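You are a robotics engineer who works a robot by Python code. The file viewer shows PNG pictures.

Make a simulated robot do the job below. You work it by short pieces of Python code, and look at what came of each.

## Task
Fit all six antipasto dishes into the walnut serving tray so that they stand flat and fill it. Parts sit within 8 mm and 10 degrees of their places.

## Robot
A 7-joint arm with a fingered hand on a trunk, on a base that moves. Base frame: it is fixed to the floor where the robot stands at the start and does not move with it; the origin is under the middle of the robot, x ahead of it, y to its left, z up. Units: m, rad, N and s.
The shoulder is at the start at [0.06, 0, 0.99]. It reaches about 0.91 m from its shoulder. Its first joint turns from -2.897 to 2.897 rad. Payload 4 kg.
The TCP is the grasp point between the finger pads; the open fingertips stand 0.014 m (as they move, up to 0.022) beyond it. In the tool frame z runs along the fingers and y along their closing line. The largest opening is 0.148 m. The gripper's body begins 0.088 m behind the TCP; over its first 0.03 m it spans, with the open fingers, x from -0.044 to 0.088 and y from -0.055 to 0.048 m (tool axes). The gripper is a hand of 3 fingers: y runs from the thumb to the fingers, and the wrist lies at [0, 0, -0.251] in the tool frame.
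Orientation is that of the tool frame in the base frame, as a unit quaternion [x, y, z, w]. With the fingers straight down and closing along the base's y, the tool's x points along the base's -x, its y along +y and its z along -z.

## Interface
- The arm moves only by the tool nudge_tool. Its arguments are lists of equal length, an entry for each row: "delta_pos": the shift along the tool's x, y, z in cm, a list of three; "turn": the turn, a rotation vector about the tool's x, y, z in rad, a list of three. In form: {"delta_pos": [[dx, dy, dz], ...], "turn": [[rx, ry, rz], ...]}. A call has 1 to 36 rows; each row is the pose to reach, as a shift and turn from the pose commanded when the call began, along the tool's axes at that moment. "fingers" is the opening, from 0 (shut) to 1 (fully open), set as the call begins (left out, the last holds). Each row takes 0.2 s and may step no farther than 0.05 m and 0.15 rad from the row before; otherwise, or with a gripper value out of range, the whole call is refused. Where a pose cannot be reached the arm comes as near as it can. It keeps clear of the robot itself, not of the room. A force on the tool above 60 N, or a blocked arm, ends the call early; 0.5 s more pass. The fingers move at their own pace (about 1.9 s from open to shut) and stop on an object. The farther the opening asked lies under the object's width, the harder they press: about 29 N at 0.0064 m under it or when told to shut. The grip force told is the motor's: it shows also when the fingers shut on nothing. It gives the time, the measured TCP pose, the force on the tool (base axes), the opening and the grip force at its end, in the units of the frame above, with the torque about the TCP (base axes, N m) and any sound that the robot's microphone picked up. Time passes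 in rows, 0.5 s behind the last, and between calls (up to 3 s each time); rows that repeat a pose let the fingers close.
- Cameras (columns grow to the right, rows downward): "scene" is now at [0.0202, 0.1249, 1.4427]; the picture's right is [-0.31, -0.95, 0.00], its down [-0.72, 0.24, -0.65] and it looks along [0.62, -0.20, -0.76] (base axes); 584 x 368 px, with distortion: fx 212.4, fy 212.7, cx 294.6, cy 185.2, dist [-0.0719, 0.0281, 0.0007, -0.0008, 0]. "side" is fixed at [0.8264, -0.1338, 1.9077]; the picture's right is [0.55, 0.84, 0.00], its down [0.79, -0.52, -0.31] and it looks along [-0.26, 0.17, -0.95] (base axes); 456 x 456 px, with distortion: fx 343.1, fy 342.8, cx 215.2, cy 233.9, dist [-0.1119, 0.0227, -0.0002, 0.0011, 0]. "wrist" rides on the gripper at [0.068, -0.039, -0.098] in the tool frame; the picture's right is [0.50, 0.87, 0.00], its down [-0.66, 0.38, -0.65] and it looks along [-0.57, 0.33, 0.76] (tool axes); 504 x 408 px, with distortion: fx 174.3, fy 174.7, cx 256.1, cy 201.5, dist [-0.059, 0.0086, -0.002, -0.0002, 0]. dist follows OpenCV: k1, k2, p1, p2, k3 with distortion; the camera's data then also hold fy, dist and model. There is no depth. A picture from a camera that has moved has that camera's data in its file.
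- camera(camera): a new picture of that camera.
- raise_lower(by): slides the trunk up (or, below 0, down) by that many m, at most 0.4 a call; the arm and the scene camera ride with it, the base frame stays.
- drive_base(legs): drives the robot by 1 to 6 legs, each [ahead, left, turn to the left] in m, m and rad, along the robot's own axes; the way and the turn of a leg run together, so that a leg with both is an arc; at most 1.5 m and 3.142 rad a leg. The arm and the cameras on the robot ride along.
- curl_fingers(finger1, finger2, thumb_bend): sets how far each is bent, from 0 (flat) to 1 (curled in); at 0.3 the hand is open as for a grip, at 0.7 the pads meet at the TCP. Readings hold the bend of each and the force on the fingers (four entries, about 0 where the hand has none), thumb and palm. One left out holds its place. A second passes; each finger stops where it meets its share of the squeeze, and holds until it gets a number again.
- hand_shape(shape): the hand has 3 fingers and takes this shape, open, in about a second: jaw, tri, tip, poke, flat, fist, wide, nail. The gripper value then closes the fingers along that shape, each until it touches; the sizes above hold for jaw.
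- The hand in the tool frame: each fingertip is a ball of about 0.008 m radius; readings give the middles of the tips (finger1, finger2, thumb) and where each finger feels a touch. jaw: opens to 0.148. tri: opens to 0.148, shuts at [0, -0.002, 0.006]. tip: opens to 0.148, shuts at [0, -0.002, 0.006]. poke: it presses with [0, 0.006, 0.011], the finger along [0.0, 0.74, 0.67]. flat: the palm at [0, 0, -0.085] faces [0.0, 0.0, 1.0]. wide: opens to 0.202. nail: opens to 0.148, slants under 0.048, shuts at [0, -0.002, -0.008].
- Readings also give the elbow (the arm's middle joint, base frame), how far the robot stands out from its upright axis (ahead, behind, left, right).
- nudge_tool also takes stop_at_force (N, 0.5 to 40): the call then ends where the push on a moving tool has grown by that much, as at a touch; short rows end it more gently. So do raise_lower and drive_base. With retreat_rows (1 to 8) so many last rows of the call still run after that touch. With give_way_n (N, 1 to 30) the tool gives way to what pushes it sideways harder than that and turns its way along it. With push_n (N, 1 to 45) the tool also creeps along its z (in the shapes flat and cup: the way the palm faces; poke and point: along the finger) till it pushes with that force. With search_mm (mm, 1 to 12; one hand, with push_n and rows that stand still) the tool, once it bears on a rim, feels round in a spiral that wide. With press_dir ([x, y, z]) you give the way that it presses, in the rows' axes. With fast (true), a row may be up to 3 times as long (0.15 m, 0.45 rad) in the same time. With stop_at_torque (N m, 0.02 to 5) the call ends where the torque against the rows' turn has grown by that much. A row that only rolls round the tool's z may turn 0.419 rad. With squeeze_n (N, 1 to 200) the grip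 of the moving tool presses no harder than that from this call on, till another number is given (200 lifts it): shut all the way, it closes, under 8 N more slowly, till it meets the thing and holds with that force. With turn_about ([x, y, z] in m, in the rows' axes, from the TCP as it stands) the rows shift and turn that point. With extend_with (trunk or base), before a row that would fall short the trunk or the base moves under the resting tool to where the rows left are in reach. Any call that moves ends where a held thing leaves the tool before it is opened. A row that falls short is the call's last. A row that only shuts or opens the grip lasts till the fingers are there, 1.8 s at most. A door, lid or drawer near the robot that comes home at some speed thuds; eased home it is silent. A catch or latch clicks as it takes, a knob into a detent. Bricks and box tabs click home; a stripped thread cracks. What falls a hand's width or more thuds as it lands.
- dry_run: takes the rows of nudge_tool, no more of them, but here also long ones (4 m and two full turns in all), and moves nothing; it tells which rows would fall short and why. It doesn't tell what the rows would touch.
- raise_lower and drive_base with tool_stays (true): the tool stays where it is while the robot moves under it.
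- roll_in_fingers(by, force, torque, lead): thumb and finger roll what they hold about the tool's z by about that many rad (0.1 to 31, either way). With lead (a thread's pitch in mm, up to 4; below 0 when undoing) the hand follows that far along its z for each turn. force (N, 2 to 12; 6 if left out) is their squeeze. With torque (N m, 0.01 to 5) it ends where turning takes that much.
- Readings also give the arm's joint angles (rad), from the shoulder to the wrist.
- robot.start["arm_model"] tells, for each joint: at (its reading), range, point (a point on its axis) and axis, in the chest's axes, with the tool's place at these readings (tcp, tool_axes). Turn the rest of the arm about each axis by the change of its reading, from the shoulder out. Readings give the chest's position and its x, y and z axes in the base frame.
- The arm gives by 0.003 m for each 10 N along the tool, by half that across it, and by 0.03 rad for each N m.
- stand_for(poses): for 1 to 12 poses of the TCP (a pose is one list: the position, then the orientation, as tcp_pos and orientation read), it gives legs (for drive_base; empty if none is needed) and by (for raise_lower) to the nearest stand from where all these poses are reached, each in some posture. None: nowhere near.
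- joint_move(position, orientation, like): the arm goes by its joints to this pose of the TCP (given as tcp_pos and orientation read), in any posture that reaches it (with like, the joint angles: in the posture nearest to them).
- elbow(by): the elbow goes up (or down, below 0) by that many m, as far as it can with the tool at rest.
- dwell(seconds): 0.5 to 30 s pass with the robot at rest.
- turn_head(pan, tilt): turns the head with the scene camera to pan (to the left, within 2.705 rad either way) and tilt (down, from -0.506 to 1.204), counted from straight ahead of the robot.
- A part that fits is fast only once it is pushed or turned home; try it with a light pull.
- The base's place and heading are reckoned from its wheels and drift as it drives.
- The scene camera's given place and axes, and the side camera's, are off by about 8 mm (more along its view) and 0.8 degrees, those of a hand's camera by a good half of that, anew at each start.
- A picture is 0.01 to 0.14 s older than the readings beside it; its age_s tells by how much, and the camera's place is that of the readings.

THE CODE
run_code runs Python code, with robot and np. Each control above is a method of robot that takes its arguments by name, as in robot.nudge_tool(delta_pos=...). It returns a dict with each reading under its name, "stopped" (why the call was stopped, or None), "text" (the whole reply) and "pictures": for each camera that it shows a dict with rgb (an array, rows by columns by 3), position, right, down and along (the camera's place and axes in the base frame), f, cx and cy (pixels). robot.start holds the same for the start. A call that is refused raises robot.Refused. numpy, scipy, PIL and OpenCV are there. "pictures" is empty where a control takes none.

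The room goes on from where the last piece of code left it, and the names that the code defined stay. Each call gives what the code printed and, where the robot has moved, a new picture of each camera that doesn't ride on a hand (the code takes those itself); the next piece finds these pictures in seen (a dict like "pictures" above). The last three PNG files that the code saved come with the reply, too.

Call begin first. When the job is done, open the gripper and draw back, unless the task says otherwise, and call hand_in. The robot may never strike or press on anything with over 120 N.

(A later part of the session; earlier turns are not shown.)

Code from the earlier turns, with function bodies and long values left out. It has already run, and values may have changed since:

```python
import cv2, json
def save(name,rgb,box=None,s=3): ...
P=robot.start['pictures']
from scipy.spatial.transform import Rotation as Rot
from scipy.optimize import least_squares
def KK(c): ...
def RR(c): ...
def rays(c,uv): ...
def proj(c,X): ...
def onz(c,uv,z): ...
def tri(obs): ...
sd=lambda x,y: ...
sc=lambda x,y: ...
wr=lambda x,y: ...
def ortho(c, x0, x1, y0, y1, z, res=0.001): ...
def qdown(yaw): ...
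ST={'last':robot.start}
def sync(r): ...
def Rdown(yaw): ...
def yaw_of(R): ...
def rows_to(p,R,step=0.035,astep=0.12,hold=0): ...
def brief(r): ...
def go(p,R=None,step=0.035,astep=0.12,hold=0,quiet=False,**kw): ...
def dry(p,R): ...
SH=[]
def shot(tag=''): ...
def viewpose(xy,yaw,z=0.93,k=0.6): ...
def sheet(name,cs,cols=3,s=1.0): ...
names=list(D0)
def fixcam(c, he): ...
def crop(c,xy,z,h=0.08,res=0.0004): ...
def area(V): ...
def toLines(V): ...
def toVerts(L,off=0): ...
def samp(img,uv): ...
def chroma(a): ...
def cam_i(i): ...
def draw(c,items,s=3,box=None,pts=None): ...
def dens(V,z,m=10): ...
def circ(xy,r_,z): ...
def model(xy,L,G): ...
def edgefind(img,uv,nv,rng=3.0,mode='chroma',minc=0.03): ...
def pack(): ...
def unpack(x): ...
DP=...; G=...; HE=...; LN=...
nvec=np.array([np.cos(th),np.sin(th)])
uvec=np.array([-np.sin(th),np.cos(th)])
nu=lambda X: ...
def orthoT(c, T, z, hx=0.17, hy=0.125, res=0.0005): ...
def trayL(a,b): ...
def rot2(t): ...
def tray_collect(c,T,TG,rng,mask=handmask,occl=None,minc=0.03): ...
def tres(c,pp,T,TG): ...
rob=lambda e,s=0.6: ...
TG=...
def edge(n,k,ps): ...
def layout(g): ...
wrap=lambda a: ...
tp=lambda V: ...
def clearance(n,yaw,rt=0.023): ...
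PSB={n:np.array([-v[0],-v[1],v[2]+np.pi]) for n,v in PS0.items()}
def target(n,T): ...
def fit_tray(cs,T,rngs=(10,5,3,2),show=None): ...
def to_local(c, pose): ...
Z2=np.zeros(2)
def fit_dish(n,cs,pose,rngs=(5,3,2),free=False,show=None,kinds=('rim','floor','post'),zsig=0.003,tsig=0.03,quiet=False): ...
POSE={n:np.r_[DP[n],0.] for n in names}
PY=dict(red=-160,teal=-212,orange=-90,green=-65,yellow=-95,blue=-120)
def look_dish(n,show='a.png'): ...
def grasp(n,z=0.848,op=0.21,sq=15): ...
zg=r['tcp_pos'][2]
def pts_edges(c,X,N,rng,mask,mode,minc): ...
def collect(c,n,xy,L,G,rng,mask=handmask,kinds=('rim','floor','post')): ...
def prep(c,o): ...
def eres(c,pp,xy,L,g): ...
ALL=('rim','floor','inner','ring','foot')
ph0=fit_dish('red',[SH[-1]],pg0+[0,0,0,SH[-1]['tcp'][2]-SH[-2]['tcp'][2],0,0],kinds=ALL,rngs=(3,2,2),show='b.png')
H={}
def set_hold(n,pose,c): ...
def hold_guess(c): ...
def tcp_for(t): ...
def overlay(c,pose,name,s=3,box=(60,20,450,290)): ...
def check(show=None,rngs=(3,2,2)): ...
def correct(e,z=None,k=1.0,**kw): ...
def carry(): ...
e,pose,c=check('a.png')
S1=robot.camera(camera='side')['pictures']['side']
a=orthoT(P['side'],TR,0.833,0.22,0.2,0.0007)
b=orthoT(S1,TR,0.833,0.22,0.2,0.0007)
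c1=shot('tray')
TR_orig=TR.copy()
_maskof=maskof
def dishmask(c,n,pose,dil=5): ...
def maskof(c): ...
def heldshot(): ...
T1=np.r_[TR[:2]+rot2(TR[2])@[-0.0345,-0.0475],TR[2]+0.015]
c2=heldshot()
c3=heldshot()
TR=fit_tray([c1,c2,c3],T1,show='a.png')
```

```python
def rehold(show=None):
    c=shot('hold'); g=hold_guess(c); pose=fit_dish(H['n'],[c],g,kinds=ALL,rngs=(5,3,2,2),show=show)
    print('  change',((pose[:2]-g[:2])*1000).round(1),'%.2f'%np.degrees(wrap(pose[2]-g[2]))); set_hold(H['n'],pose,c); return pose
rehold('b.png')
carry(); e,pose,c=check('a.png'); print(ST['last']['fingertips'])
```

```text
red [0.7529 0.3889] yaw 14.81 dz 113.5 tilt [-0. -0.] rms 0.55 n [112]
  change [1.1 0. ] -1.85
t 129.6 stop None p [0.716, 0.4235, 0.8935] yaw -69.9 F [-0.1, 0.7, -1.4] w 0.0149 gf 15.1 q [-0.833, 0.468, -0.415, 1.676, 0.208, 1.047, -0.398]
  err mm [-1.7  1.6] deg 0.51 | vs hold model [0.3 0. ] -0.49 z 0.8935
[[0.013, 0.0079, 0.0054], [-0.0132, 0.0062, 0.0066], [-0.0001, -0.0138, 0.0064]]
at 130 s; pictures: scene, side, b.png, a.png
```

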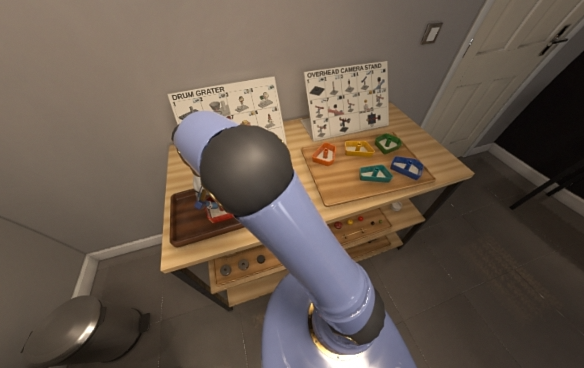

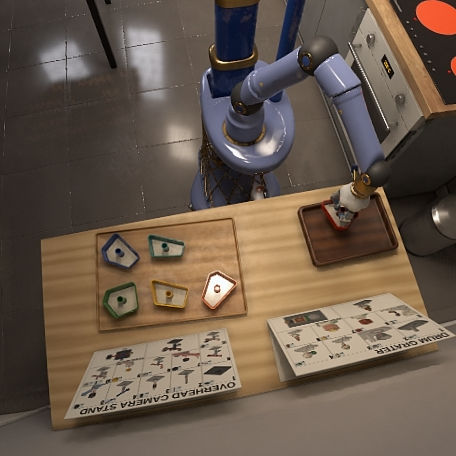

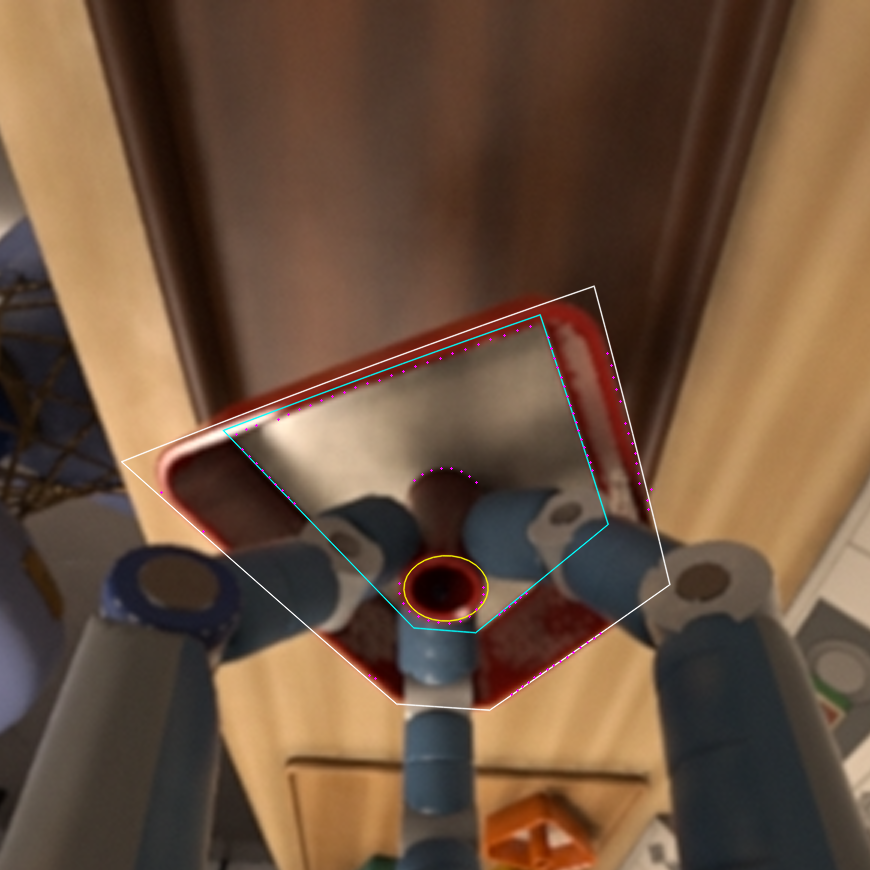

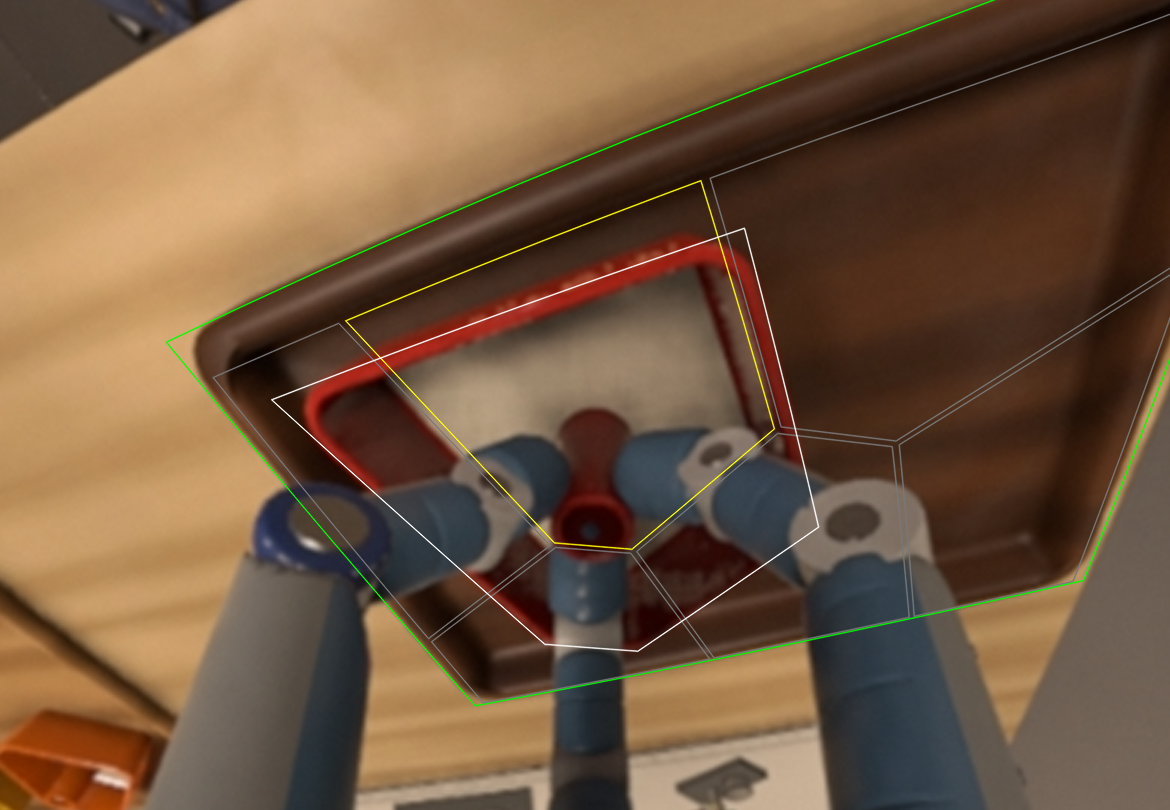

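```python
correct(e,z=0.862,step=0.008,hold=3,stop_at_force=4)
e,pose,c=check()
correct(e,z=0.853,step=0.004,hold=3,stop_at_force=4)
e,pose,c=check('a.png')
r=correct(e,z=0.843,k=0.7,step=0.001,stop_at_force=2.5,quiet=True)
r=robot.dwell(seconds=0.5); brief(r); print(r.get('mean force'),r['moment'],'z at pick',zg); sync(r)
e,pose,c=check('b.png')
```

```text
t 131.7 stop None p [0.7132, 0.425, 0.8615] yaw -69.5 F [0.1, 0.5, -0.9] w 0.0149 gf 15.5 q [-0.817, 0.504, -0.391, 1.728, 0.23, 0.953, -0.422]
  err mm [ 1.  -2.1] deg -0.54 | vs hold model [0.5 2.2] 0.14 z 0.8615
t 133.1 stop None p [0.7148, 0.424, 0.8538] yaw -69.9 F [-0.5, -1.1, -1.9] w 0.0149 gf 15.0 q [-0.81, 0.517, -0.387, 1.733, 0.237, 0.935, -0.424]
  err mm [-1.2  2. ] deg 0.07 | vs hold model [ 1.  -0.9] -0.06 z 0.8538
!! short/stopped 0.0046 0.003 time: 135.3
tcp_pos: [0.7135, 0.4247, 0.8474]
orientation: [0.573, 0.82, 0.001, -0.001]
force: [-1.1, 0.5, -0.2]
moment: [-0.05, 0.03, 0.0]
grip_width: 0.0155
gripper_force: 15.2
shape: tri
bend: [0.66, 0.67, 0.66]
finger forces: [13.6, 14.8, 0.0, 0.1, 14.6, 0.0]
fingertips: [[0.014, 0.0083, 0.0049], [-0.0117, 0.007, 0.0043], [-0.0001, -0.0138, 0.0064]]
touch: [[0.0092, 0.0059, 0.005], [-0.0083, 0
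t 135.8 stop None p [0.7135, 0.4247, 0.8474] yaw -69.9 F [0.4, -0.4, -0.4] w 0.0152 gf 15.0 q [-0.808, 0.524, -0.384, 1.74, 0.239, 0.922, -0.424]
[-0.21, -0.26, 0.05] [-0.02, 0.01, 0.01] z at pick 0.8466
  err mm [-0.   1.4] deg -0.39 | vs hold model [ 1.1 -1. ] 0.40 z 0.8474
at 136 s; pictures: scene, side, a.png, b.png
```

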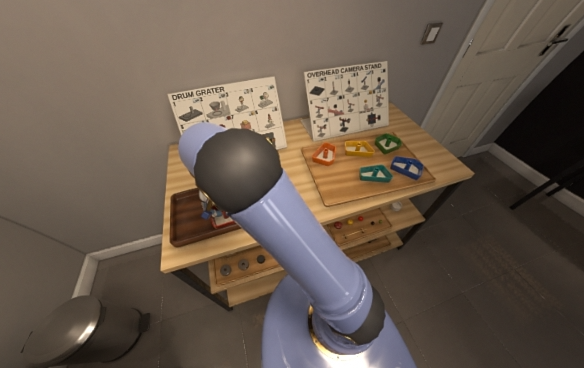

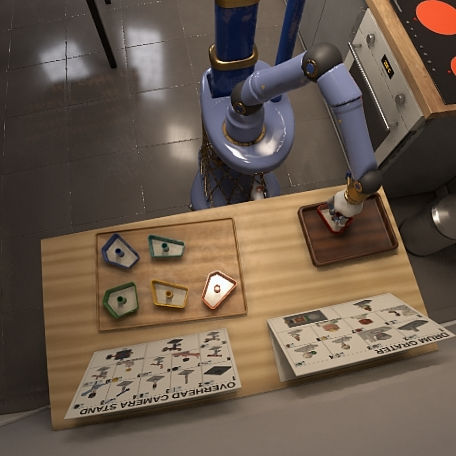

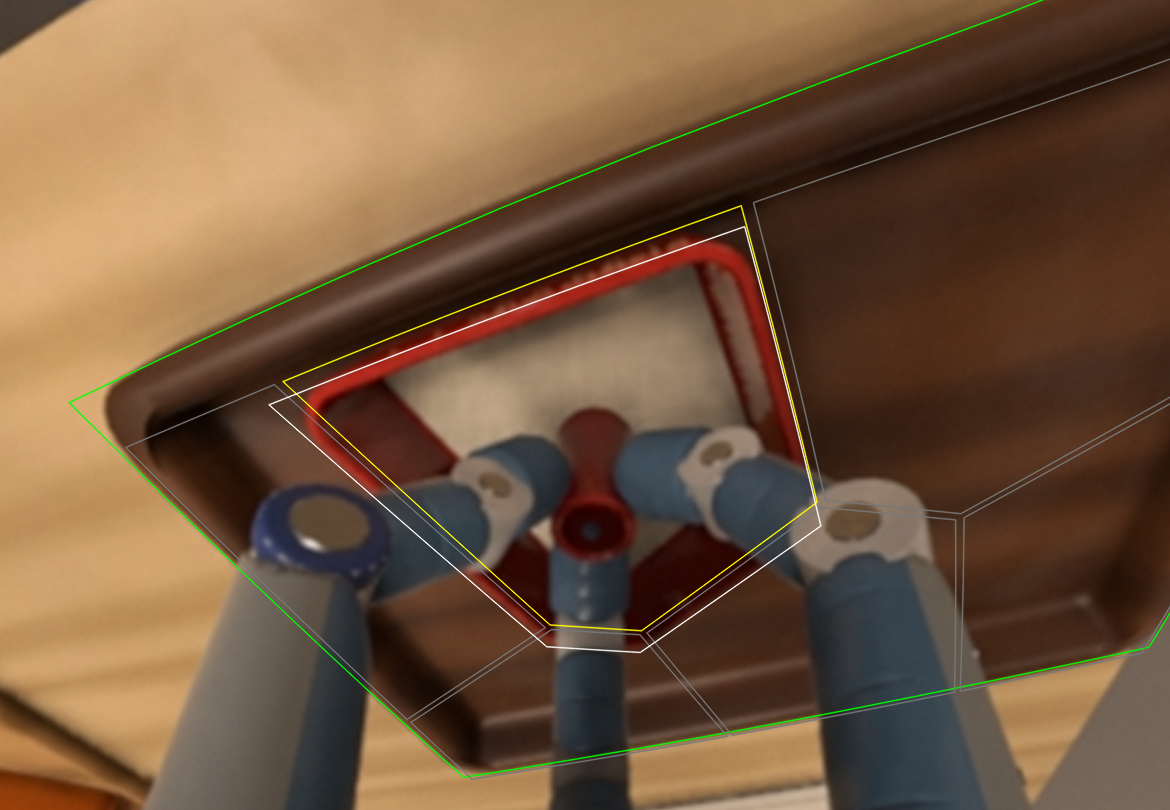

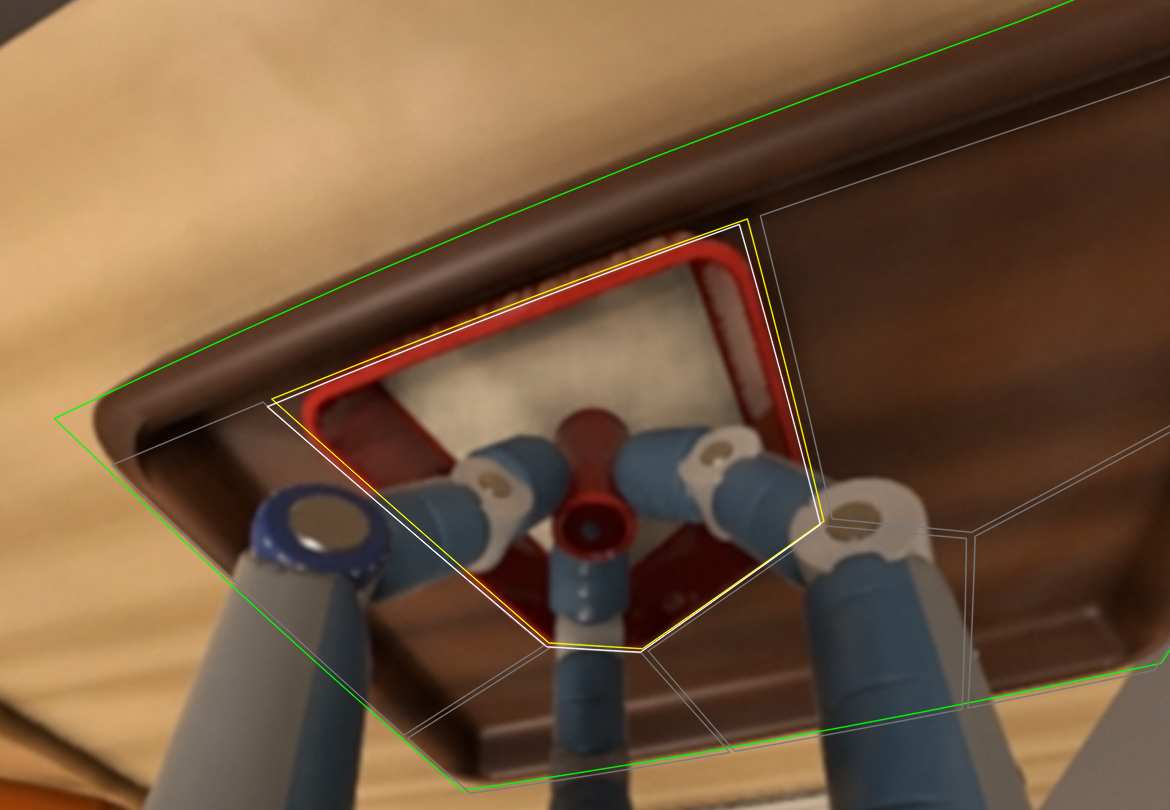

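```python
def release(op=0.2):
    r=go(ST['p'],hold=5,fingers=op,quiet=True); print('  rel',r['grip_width'],r['finger forces'],r.get('mean force'))
    r=go(ST['p']+[0,0,0.03],step=0.005,quiet=True,stop_at_force=5); assert r['ok']
    r=go(np.r_[ST['p'][:2],0.925],quiet=True)
PL={}
def survey(views,show='a.png',ns=None):
    global TR
    cs=[]
    for xy,y,z in views:
        p=np.r_[TR[:2]+rot2(TR[2])@np.array(xy),z]; R=Rdown(np.radians(y))
        t=dry(p,R)
        if not t.startswith('every row'): print(t); continue
        r=go(p,R,hold=3,quiet=True); assert r['ok']; cs.append(shot('survey'))
    joint(cs,show=show); return cs
def t2w(rel,T): return np.r_[T[:2]+rot2(T[2])@rel[:2],T[2]+rel[2]]
def joint(cs0,rngs=(5,3,2),show=None,update=True):
    # tray pose and placed dishes (relative to the tray) from the same pictures
    global TR
    ns=list(PL); cs=[fixcam(c,HE) for c in cs0]; m=len(ns)
    x=np.r_[TR,np.concatenate([PL[n] for n in ns]),np.zeros(6*len(cs))]; x0=x.copy()
    for rng in rngs:
        T=x[:3]; pcs=x[3+3*m:].reshape(-1,6); td=[];dd=[];vis=[]
        for j,c in enumerate(cs):
            cc=fixcam(c,pcs[j]); mk=maskof(c); pts=[]
            o=tray_collect(cc,T,TG,rng,mk); pts+=o
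            if o: td.append((j,prep(cc,o)))
            for i,n in enumerate(ns):
                lc=to_local(cc,t2w(x[3+3*i:6+3*i],T)); o=collect(lc,n,Z2,LN[n],G,min(rng,3),mk,('floor','inner','post')); pts+=o
                if o: dd.append((j,i,prep(lc,o)))
            vis.append(pts)
        def res(x):
            T=x[:3]; pcs=x[3+3*m:].reshape(-1,6); cc=[fixcam(c,p) for c,p in zip(cs,pcs)]; sg=max(0.5,rng/4)
            e=[rob(tres(cc[j],pp,T,TG),sg) for j,pp in td]+[rob(eres(to_local(cc[j],t2w(x[3+3*i:6+3*i],T)),pp,Z2,LN[ns[i]],G),sg) for j,i,pp in dd]
            return np.r_[np.concatenate(e)/0.8,(pcs/np.r_[[.0008]*3,[.0015]*3]).ravel(),(x[:3+3*m]-x0[:3+3*m])/np.tile([.005,.005,.05],m+1)]
        s=least_squares(res,x,x_scale=0.001,max_nfev=20); x=s.x
    print('tray',x[:2],'%.2f'%np.degrees(x[2]),'rms %.2f'%np.sqrt(np.mean(s.fun**2)),'edge pts',[int(sum((pp[1]==k).sum() for j,pp in td)) for k in range(4)])
    for i,n in enumerate(ns):
        v=x[3+3*i:6+3*i]; print('  ',n,'off mm',((v[:2]-PSB[n][:2])*1000).round(1),'deg %.1f'%np.degrees(wrap(v[2]-PSB[n][2])),'pts',sum(len(pp[0]) for j,ii,pp in dd if ii==i))
        if update: PL[n]=v.copy()
    if update: TR=x[:3].copy()
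    if show:
        pcs=x[3+3*m:].reshape(-1,6); ims=[draw(fixcam(c,p),[],2,(0,0,504,240),[q[2:4] for q in o]) for c,p,o in zip(cs,pcs,vis)]
        save(show,np.vstack(ims[:3]),None,1)
    return x
release(); PL['red']=PSB['red'].copy()
cs=survey([((0.03,0.0),-60,0.94),((0.06,-0.04),-140,0.94)])
```

```text
rel 0.0295 [0.0, 0.0, 0.1, 0.0, 0.0, 0.0] [0.18, -0.09, 0.13]
tray [0.7692 0.4384] -111.43 rms 0.21 edge pts [37, 57, 44, 67]
   red off mm [1.3 0.9] deg 0.6 pts 245
at 145 s; pictures: scene, side, a.png
```

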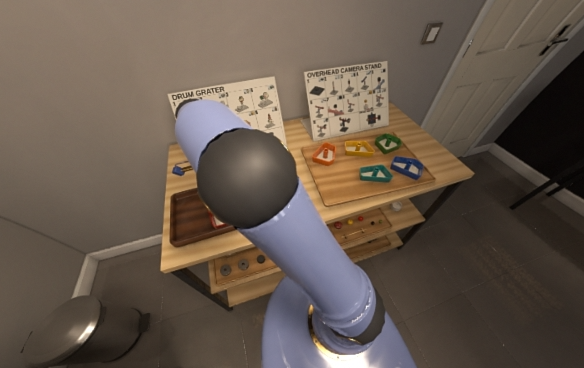

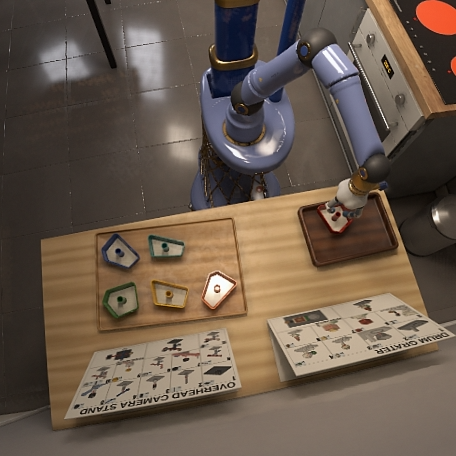

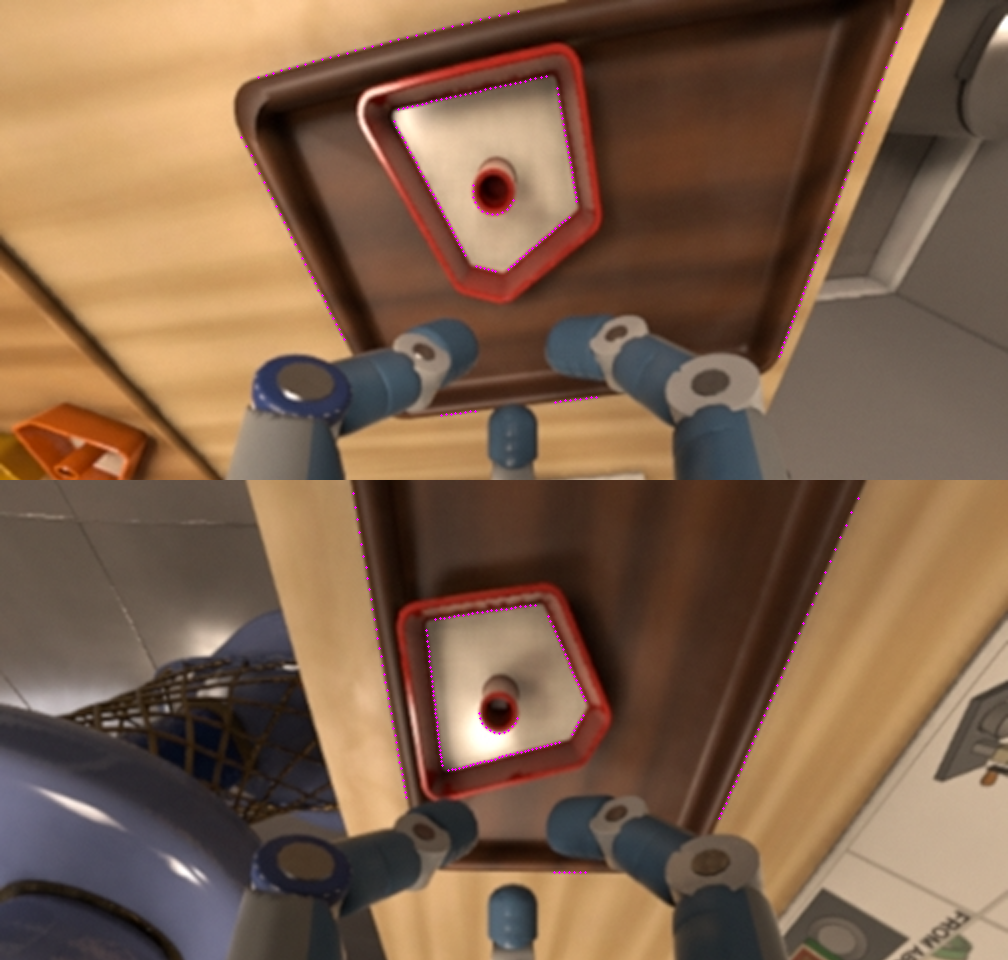

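```python
TR_shift=TR.copy()
dg=rot2(TR[2])@np.array([1,1])/np.sqrt(2); a_d=np.arctan2(dg[1],dg[0])
# finger2 (tool -x,+y) points at yaw+30 deg, finger1 at yaw+150, thumb at yaw-90
y=a_d-np.radians(30); print(np.degrees(y))
tip=TR[:2]+rot2(TR[2])@np.array([0.115,0.070]); p0=tip-0.045*dg
go(np.r_[p0,0.90],Rdown(y),hold=3,fingers=0.5)
print(rot2(-TR[2])@((Rdown(y).apply(ST['last']['fingertips'])+ST['last']['tcp_pos'])[:,:2]-TR[:2]).T)
r=go(np.r_[p0,0.831],step=0.005,stop_at_force=3); assert r['ok']
r=go(np.r_[p0+0.022*dg,0.831],step=0.002,stop_at_force=8); print(r['finger forces'],r.get('touch'))
c=shot('push'); overlay(c,None,'a.png',2,(0,0,504,300))
```

```text
-96.42946417435954
t 147.2 stop None p [0.7757, 0.3472, 0.8988] yaw -96.8 F [0.5, -0.2, 0.1] w 0.0736 gf 0.0 q [-0.668, 0.641, -0.483, 1.395, 0.302, 1.185, -0.127]
[[ 0.039   0.1131  0.0936]
 [ 0.0507  0.0705 -0.0037]]
t 150.5 stop None p [0.7753, 0.3464, 0.8317] yaw -96.9 F [1.2, 0.9, -1.3] w 0.0736 gf 0.0 q [-0.648, 0.723, -0.442, 1.478, 0.335, 1.023, -0.155]
t 153.2 stop None p [0.7823, 0.3272, 0.831] yaw -96.6 F [-1.0, 2.8, 0.9] w 0.0725 gf 0.0 q [-0.602, 0.745, -0.438, 1.433, 0.335, 1.044, -0.185]
[0.0, 3.4, 0.1, 0.0, 0.0, 0.0] [None, [-0.0466, 0.0271, -0.0001], None]
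at 153 s; pictures: scene, side, a.png
```

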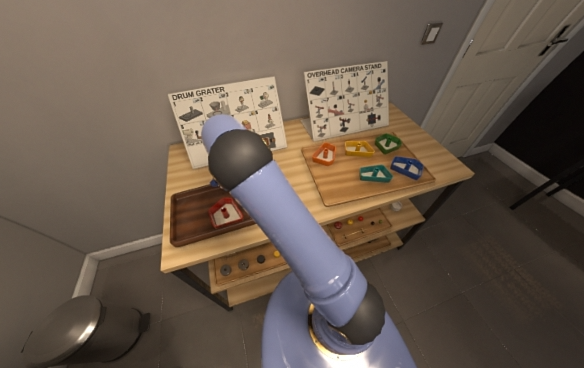

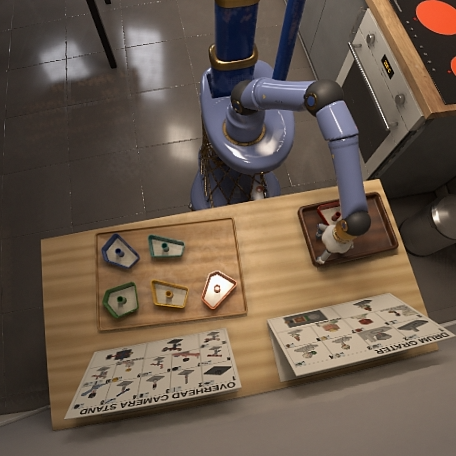

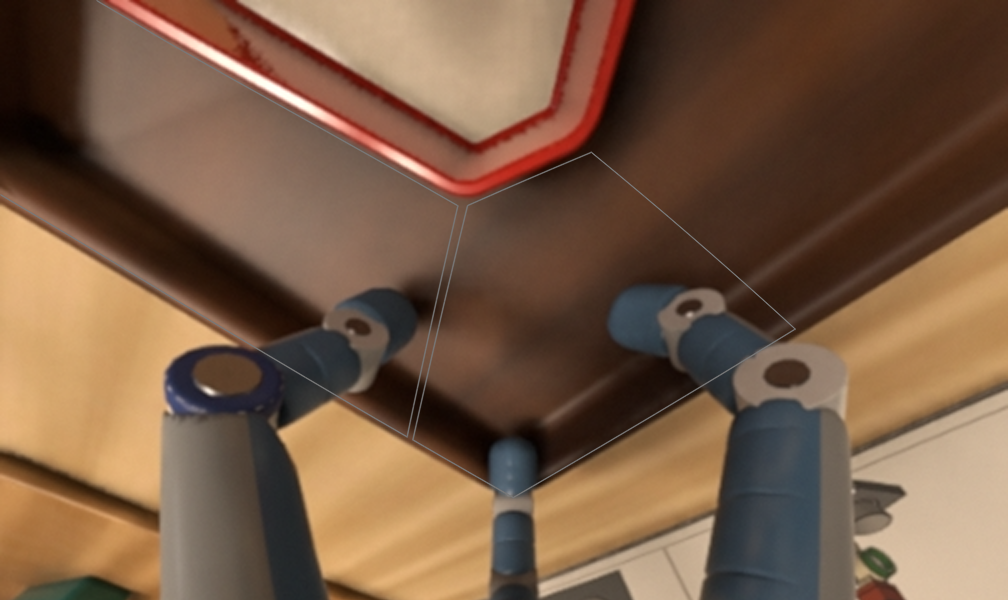

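```python
d2=rot2(TR[2])@np.array([0.66,0.75])
pa=ST['p'].copy()
r=go(pa+np.r_[0.030*d2,0],step=0.002,stop_at_force=8); print(r['finger forces'],r.get('touch'))
moved=np.array(r['tcp_pos'])[:2]-pa[:2]
go(ST['p']+np.r_[-0.008*dg,0],step=0.003,quiet=True)
go(np.r_[ST['p'][:2],0.93],step=0.015,quiet=True)
go(np.r_[TR[:2]+moved+0.03*nvec,0.94],Rdown(np.radians(-80)),hold=4,fingers=0.2)
c=shot('tray'); Tg=np.r_[TR[:2]+moved,TR[2]]
save('b.png',orthoT(fixcam(c,HE),Tg,0.831,0.2,0.15,0.0005),None,1); print(moved)
```

```text
t 156.7 stop None p [0.796, 0.3, 0.833] yaw -96.8 F [-1.2, 4.1, 3.1] w 0.0739 gf 0.0 q [-0.539, 0.787, -0.433, 1.347, 0.335, 1.082, -0.22]
[0.1, 6.4, 0.1, 0.0, 0.1, 0.0] [None, [-0.0479, 0.0287, 0.0015], None]
t 161.5 stop None p [0.8111, 0.4, 0.9403] yaw -80.2 F [0.3, 1.0, 0.1] w 0.0286 gf 0.1 q [-0.663, 0.712, -0.384, 1.115, 0.25, 1.361, -0.258]
[ 0.0129 -0.0269]
at 162 s; pictures: scene, side, b.png
```

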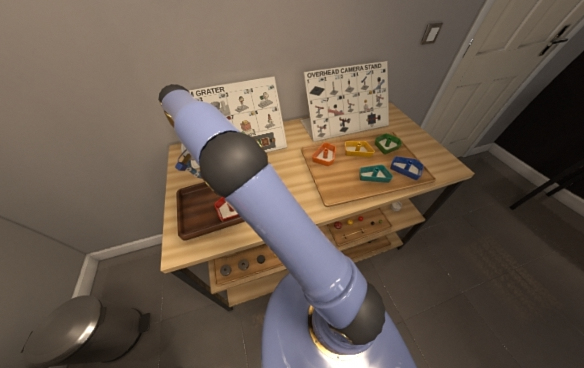

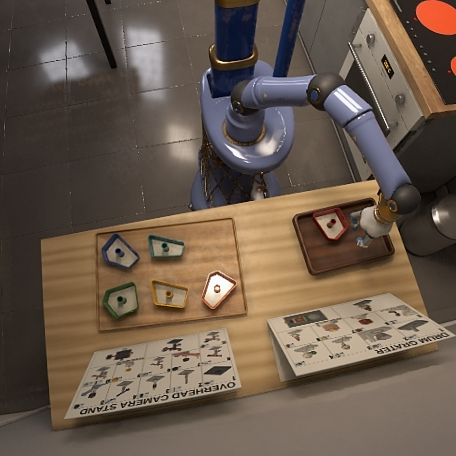

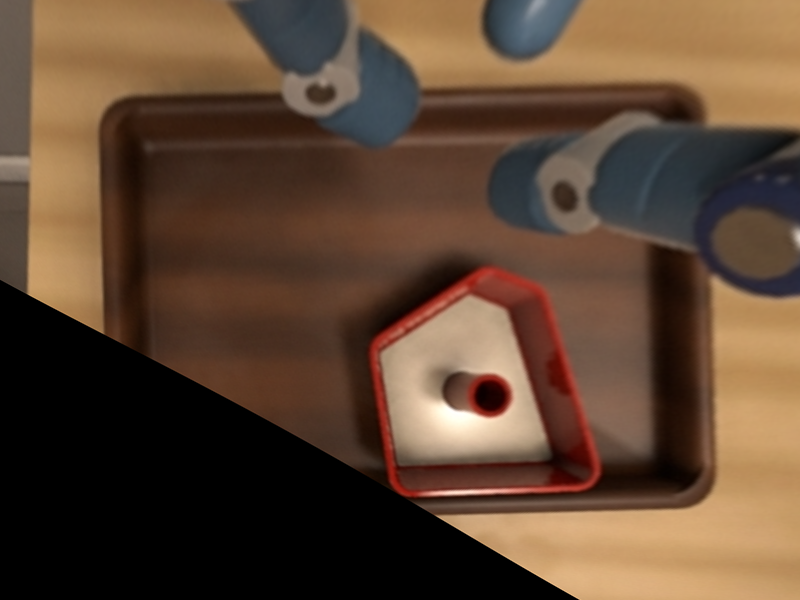

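```python
TR=np.r_[Tg[:2]+rot2(Tg[2])@[0.004,-0.001],Tg[2]+0.024]
cs=survey([((0.03,0.0),-60,0.94),((0.06,-0.04),-140,0.94)])
print('from original',np.linalg.norm(TR[:2]-TR_orig[:2]),'from shifted',np.linalg.norm(TR[:2]-TR_shift[:2]),np.degrees(TR[2]-TR_orig[2]))
drift=POSE['red'][:2]-DP['red']
for n in names:
    if n!='red': POSE[n]=np.r_[DP[n]+drift,0.]
go(np.array([0.60,0.12,0.94]),Rdown(np.radians(-190)))
def look_dish(n,show='b.png',rngs=(5,3,2)):
    y=np.radians(PY[n])+POSE[n][2]
    p,R=viewpose(POSE[n][:2],y,0.92,0.6); t=dry(p,R); assert t.startswith('every row'),t
    r=go(p,R,hold=3,quiet=True); assert r['ok']; c1=shot(n)
    POSE[n]=fit_dish(n,[c1],POSE[n][:3],rngs=rngs)[:3]
    r=go(np.r_[POSE[n][:2],0.89],R,hold=3); assert r['ok']; c2=shot(n)
    POSE[n]=fit_dish(n,[c1,c2],POSE[n][:3],show=show,rngs=(3,2),kinds=('rim','floor','post','inner'))[:3]
look_dish('teal')
```

```text
tray [0.7797 0.41  ] -110.01 rms 0.22 edge pts [36, 58, 43, 65]
   red off mm [0.7 0.4] deg 0.5 pts 246
from original 0.030356603515497148 from shifted 0.030288047177415338 2.2672193972947845
t 168.0 stop None p [0.601, 0.1192, 0.9386] yaw 169.9 F [0.3, 0.9, 0.0] w 0.0288 gf 0.1 q [-0.532, 0.421, -0.953, 1.763, 0.372, 1.15, 0.812]
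teal [ 0.4866 -0.1136] yaw 0.08 dz -0.0 tilt [-0. -0.] rms 0.25 n [226]
t 171.5 stop None p [0.4857, -0.1148, 0.8915] yaw 148.1 F [0.5, -0.5, 0.1] w 0.0288 gf 0.1 q [0.187, 0.806, -0.901, 1.356, 0.63, 1.272, 0.614]
teal [ 0.4869 -0.1135] yaw 0.07 dz -0.0 tilt [-0. -0.] rms 0.27 n [226, 87]
at 172 s; pictures: scene, side, a.png, b.png
```

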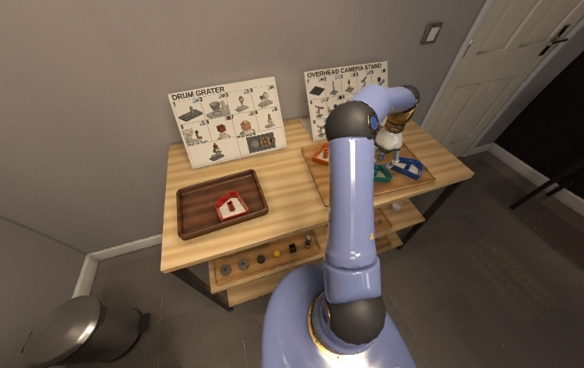

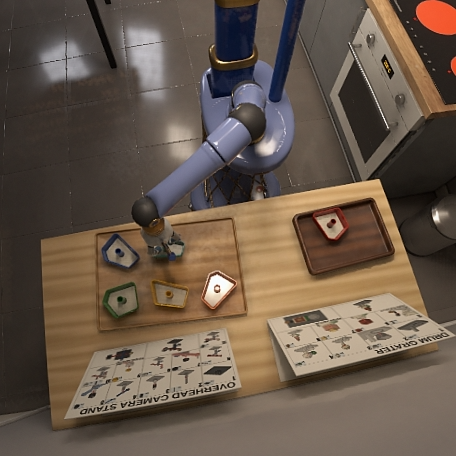

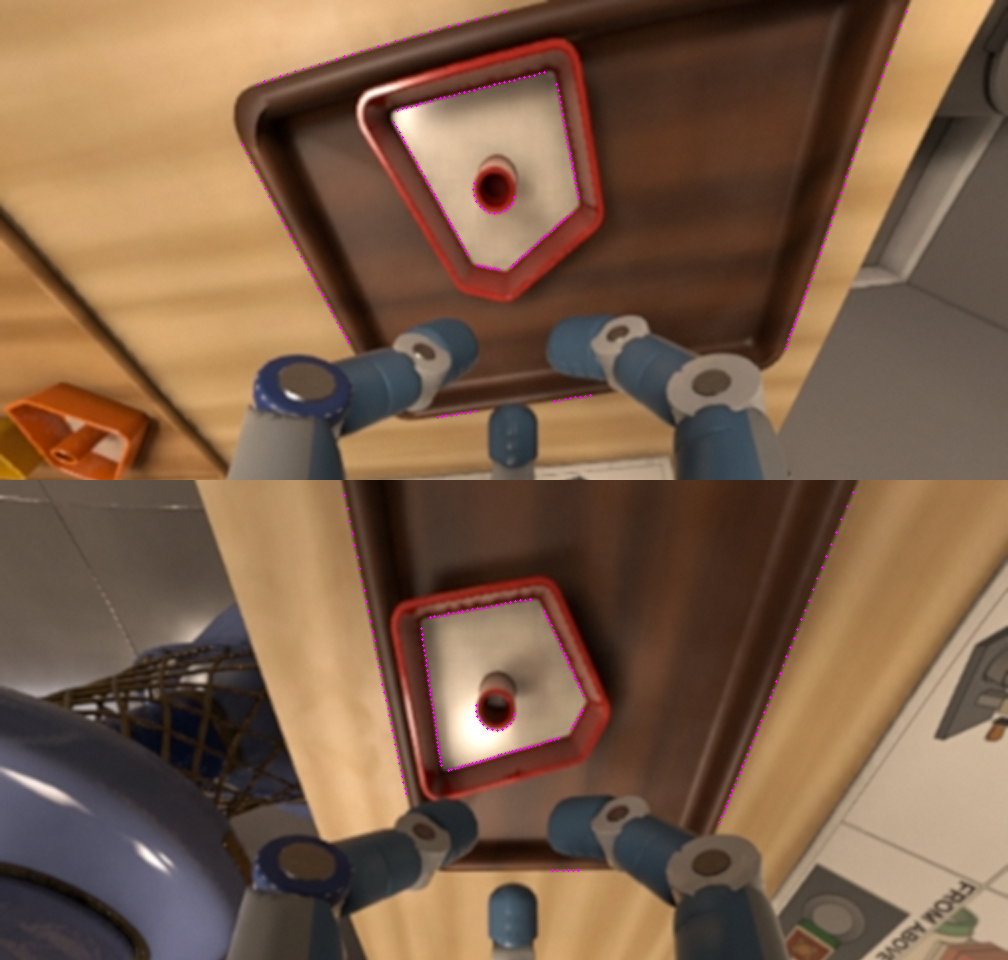

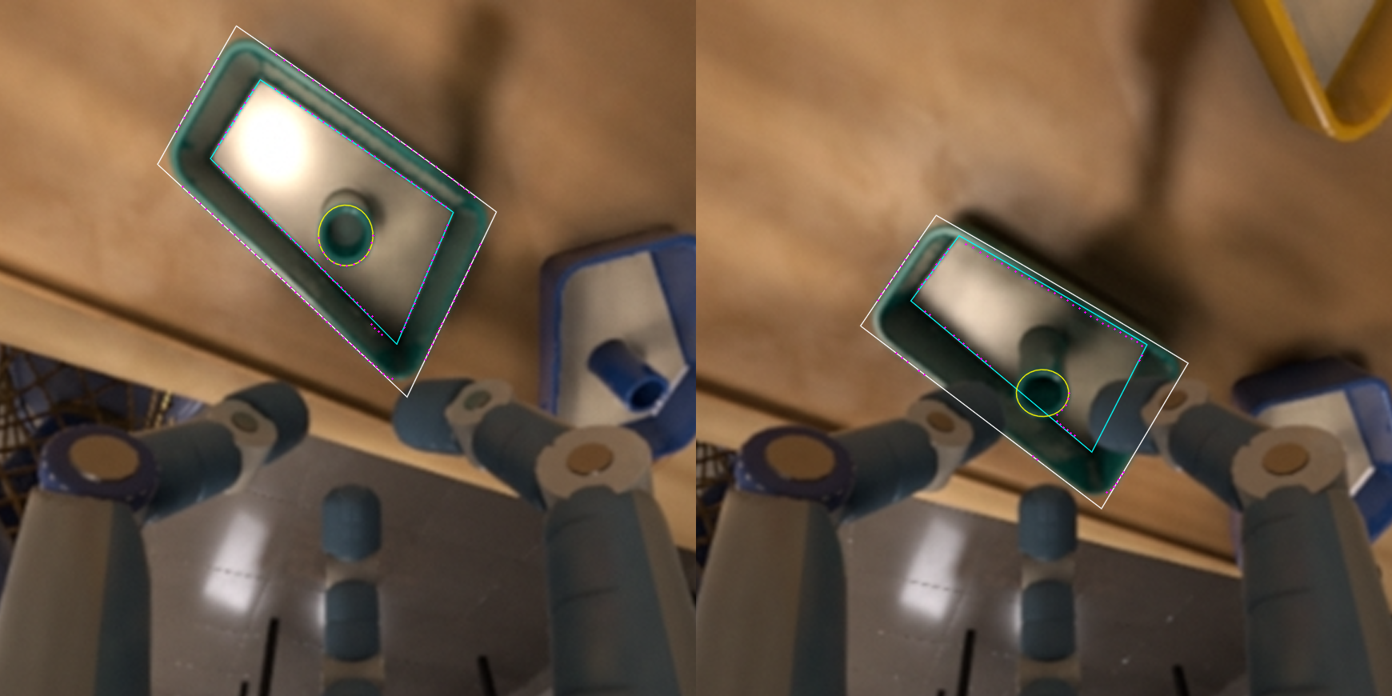

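```python
CT=np.mean([Rot.from_quat(c['q']).inv().apply(c['position']-c['tcp']) for c in SH],0)
CR=Rot.concatenate([Rot.from_quat(c['q']).inv()*Rot.from_matrix(RR(c).T) for c in SH]).mean()
print(CT,np.std([Rot.from_quat(c['q']).inv().apply(c['position']-c['tcp']) for c in SH],0))
def tool_of(c):
    R=Rot.from_matrix(RR(c).T)*CR.inv(); return np.array(c['position'])-R.apply(CT),R
def set_hold(n,pose,c):
    p,R=tool_of(c); y=yaw_of(R); H.update(n=n,xy=rot2(-y)@(pose[:2]-p[:2]),yaw=pose[2]-y,dz=pose[3]-p[2])
def hold_guess(c):
    p,R=tool_of(c); y=yaw_of(R); return np.r_[p[:2]+rot2(y)@H['xy'],H['yaw']+y,H['dz']+p[2],0,0]
def grasp(n,z=0.849,op=0.2,sq=15):
    R=Rdown(np.radians(PY[n])+POSE[n][2]); xy=POSE[n][:2]
    go(np.r_[xy,0.872],R,step=0.01,hold=3,fingers=op,quiet=True)
    c=shot('pre'); ps=fit_dish(n,[c],POSE[n],kinds=ALL,rngs=(3,2),free=True,tsig=0.003,zsig=0.001); p,_=tool_of(c); e=ps[:2]-p[:2]; print('  centring',(e*1000).round(1),'z rel',round(p[2]-ps[3],4))
    e=np.clip(e,-0.003,0.003)
    r=go(np.r_[xy+e*0.8,z],R,step=0.003,hold=2,stop_at_force=3)
    print('   forces',r['finger forces']); assert r['ok']
    c=shot('pre'); ps=fit_dish(n,[c],POSE[n],kinds=ALL,rngs=(3,2),free=True,tsig=0.003,zsig=0.001); p,_=tool_of(c); print('  centring',((ps[:2]-p[:2])*1000).round(1),'z rel',round(p[2]-ps[3],4))
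    r=go(ST['p'],hold=7,fingers=0.0,squeeze_n=sq)
    print('   tips',r['fingertips'],r['finger forces'],r.get('touch'),r.get('mean force'))
    set_hold(n,np.r_[ps[:4],0,0],c); H['zg']=r['tcp_pos'][2]
    r=go(ST['p']+[0,0,0.05],step=0.006,hold=4); print('  weight',r.get('mean force'),r['finger forces'])
    return rehold('a.png')
pose=grasp('teal',z=0.8505,op=0.185); print(H)
```

```text
[ 0.0685 -0.0395 -0.0975] [0.0009 0.0008 0.0008]
teal [ 0.4859 -0.1124] yaw 0.11 dz -0.7 tilt [-0.  -0.1] rms 0.38 n [97]
  centring [0.4 0.2] z rel 0.8737
t 174.8 stop None p [0.487, -0.1134, 0.8525] yaw 148.1 F [0.2, 0.1, -0.4] w 0.0273 gf 0.0 q [0.19, 0.843, -0.867, 1.415, 0.658, 1.183, 0.592]
   forces [0.1, 0.0, 0.0, 0.0, 0.1, 0.0]
teal [ 0.486  -0.1139] yaw -0.22 dz -0.3 tilt [-0.  -0.1] rms 0.42 n [95]
  centring [ 0.2 -0.7] z rel 0.8523
t 177.2 stop None p [0.487, -0.1134, 0.8523] yaw 148.1 F [0.6, -0.6, 0.2] w 0.0155 gf 14.7 q [0.19, 0.843, -0.867, 1.415, 0.658, 1.182, 0.592]
   tips [[0.0131, 0.0068, 0.0048], [-0.0119, 0.0064, 0.0056], [-0.0004, -0.0137, 0.0052]] [14.1, 14.1, 0.1, 0.0, 13.9, 0.0] [[0.009, 0.005, 0.0048], [-0.0083, 0.005, 0.0061], [0.0002, -0.0091, 0.0047]] [-0.07, -0.07, 0.11]
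t 179.9 stop None p [0.4853, -0.1142, 0.902] yaw 148.1 F [-0.2, 0.2, -0.5] w 0.0155 gf 14.9 q [0.188, 0.785, -0.894, 1.347, 0.607, 1.286, 0.628]
  weight [-0.08, 0.12, -1.03] [14.1, 14.1, 0.0, 0.0, 14.0, 0.0]
teal [ 0.4876 -0.1139] yaw 0.52 dz 49.8 tilt [-0. -0.] rms 0.39 n [97]
  change [ 0.3 -0. ] 0.78
{'n': 'teal', 'xy': array([-0.0008,  0.0003]), 'yaw': np.float64(-2.5755907163994616), 'dz': np.float64(-0.8522876342088259), 'zg': 0.8523}
at 180 s; pictures: scene, side, a.png
```

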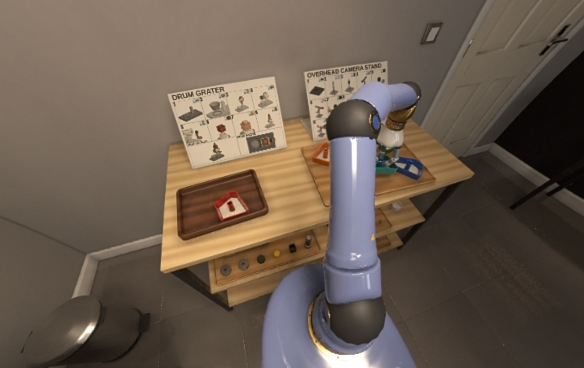

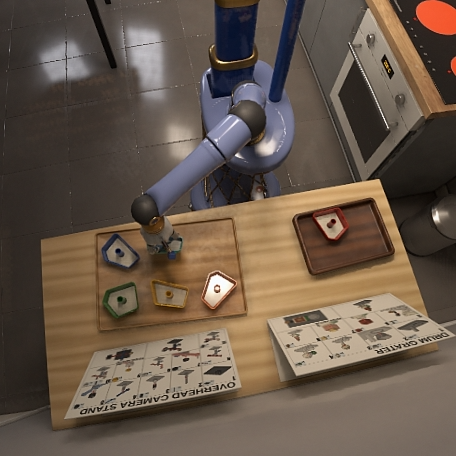

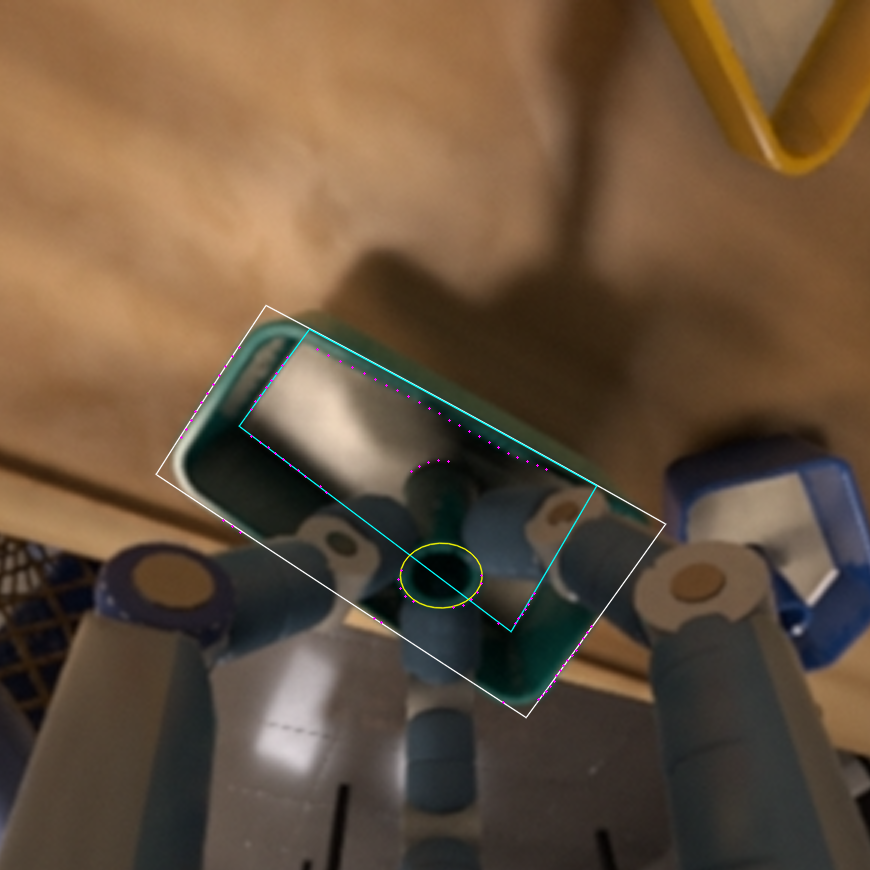

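```python
def localize(c,rngs=(4,2.5,2)):
    c0=fixcam(c,HE); pc=np.zeros(6); mk=maskof(c)
    for rng in rngs:
        cc=fixcam(c0,pc); o=tray_collect(cc,TR,TG,rng,mk); pts=list(o); td=prep(cc,o) if o else None; dd=[]
        for n in PL:
            lc=to_local(cc,t2w(PL[n],TR)); o=collect(lc,n,Z2,LN[n],G,min(rng,3),mk,('floor','inner','post')); pts+=o
            if o: dd.append((n,prep(lc,o)))
        def res(pc):
            cc=fixcam(c0,pc); e=[np.zeros(0)]+([rob(tres(cc,td,TR,TG),0.6)] if td is not None else [])+[rob(eres(to_local(cc,t2w(PL[n],TR)),pp,Z2,LN[n],G),0.6) for n,pp in dd]
            return np.r_[np.concatenate(e)/1.0,pc/np.r_[[.001]*3,[.002]*3]]
        s=least_squares(res,pc,x_scale=0.001,max_nfev=20); pc=s.x
    return pc,pts,np.sqrt(np.mean(s.fun**2))
def check(show=None,rngs=(3,2,2)):
    c=shot('hold'); n=H['n']; g=hold_guess(c)
    c2=dict(c); c2['occl']=dishmask(c,n,g); pc,pts,rms=localize(c2)
    c3=fixcam(c,pc); g=hold_guess(c3)
    pose=fit_dish(n,[c3],g,kinds=ALL,rngs=rngs,quiet=True); t=target(n,TR)
    e=np.r_[t[:2]-pose[:2],wrap(t[2]-pose[2])]
    print('  err(tray axes) mm',(rot2(-TR[2])@e[:2]*1000).round(1),'deg %.2f'%np.degrees(e[2]),'| vs hold',((pose[:2]-g[:2])*1000).round(1),'%.2f'%np.degrees(wrap(pose[2]-g[2])),'dz %.1f'%(pose[3]*1000),'| loc pts',len(pts),'rms %.2f'%rms,(pc[:3]*1000).round(1))
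    if show: overlay(c3,pose,show,pts=[q[2:4] for q in pts])
    return e,pose,c3
def overlay(c,pose,name,s=3,box=(50,0,460,270),pts=None):
    cc=fixcam(c,HE); items=[]
    def add(X,col):
        pc=(X-cc['position'])@RR(cc).T
        if (pc[:,2]>0.03).all(): items.append((X,col))
    add(dens(toVerts(trayL(TG['a'],TG['b']))@rot2(TR[2]).T+TR[:2],TG['z']-0.002),(0,255,0))
    if pose is not None:
        m=H['n']; t=target(m,TR); add(dens(toVerts(LN[m])@rot2(t[2]).T+t[:2],G['zr']),(255,255,0))
        add(dens(toVerts(LN[m])@rot2(pose[2]).T+pose[:2],G['zr']+pose[3]),(255,255,255))
    save(name,draw(cc,items,s,box,pts),None,1)
def carry():
    xy,R=tcp_for(target(H['n'],TR))
    go(np.r_[ST['p'][:2],0.93],step=0.015,quiet=True)
    t=dry(np.r_[xy,0.93],R); assert t.startswith('every row'),t
    r=go(np.r_[xy,0.93],R,step=0.02,astep=0.08,quiet=True); assert r['ok']
    r=go(np.r_[xy,0.90],R,step=0.01,hold=3); assert r['ok']
carry(); rehold(); e,pose,c=check('a.png')
```

```text
t 187.8 stop None p [0.711, 0.3166, 0.9004] yaw -96.3 F [0.6, -0.3, -1.4] w 0.0154 gf 14.8 q [-0.637, 0.452, -0.461, 1.686, 0.225, 1.058, -0.185]
teal [0.7115 0.3173] yaw 116.45 dz 49.2 tilt [ 0. -0.] rms 0.41 n [101]
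  change [-0.3  0. ] 0.33
  err(tray axes) mm [-1.1  0.5] deg 0.10 | vs hold [0.1 0. ] -0.09 dz 48.3 | loc pts 167 rms 0.23 [ 0.2 -1.2  0.3]
at 188 s; pictures: scene, side, a.png
```

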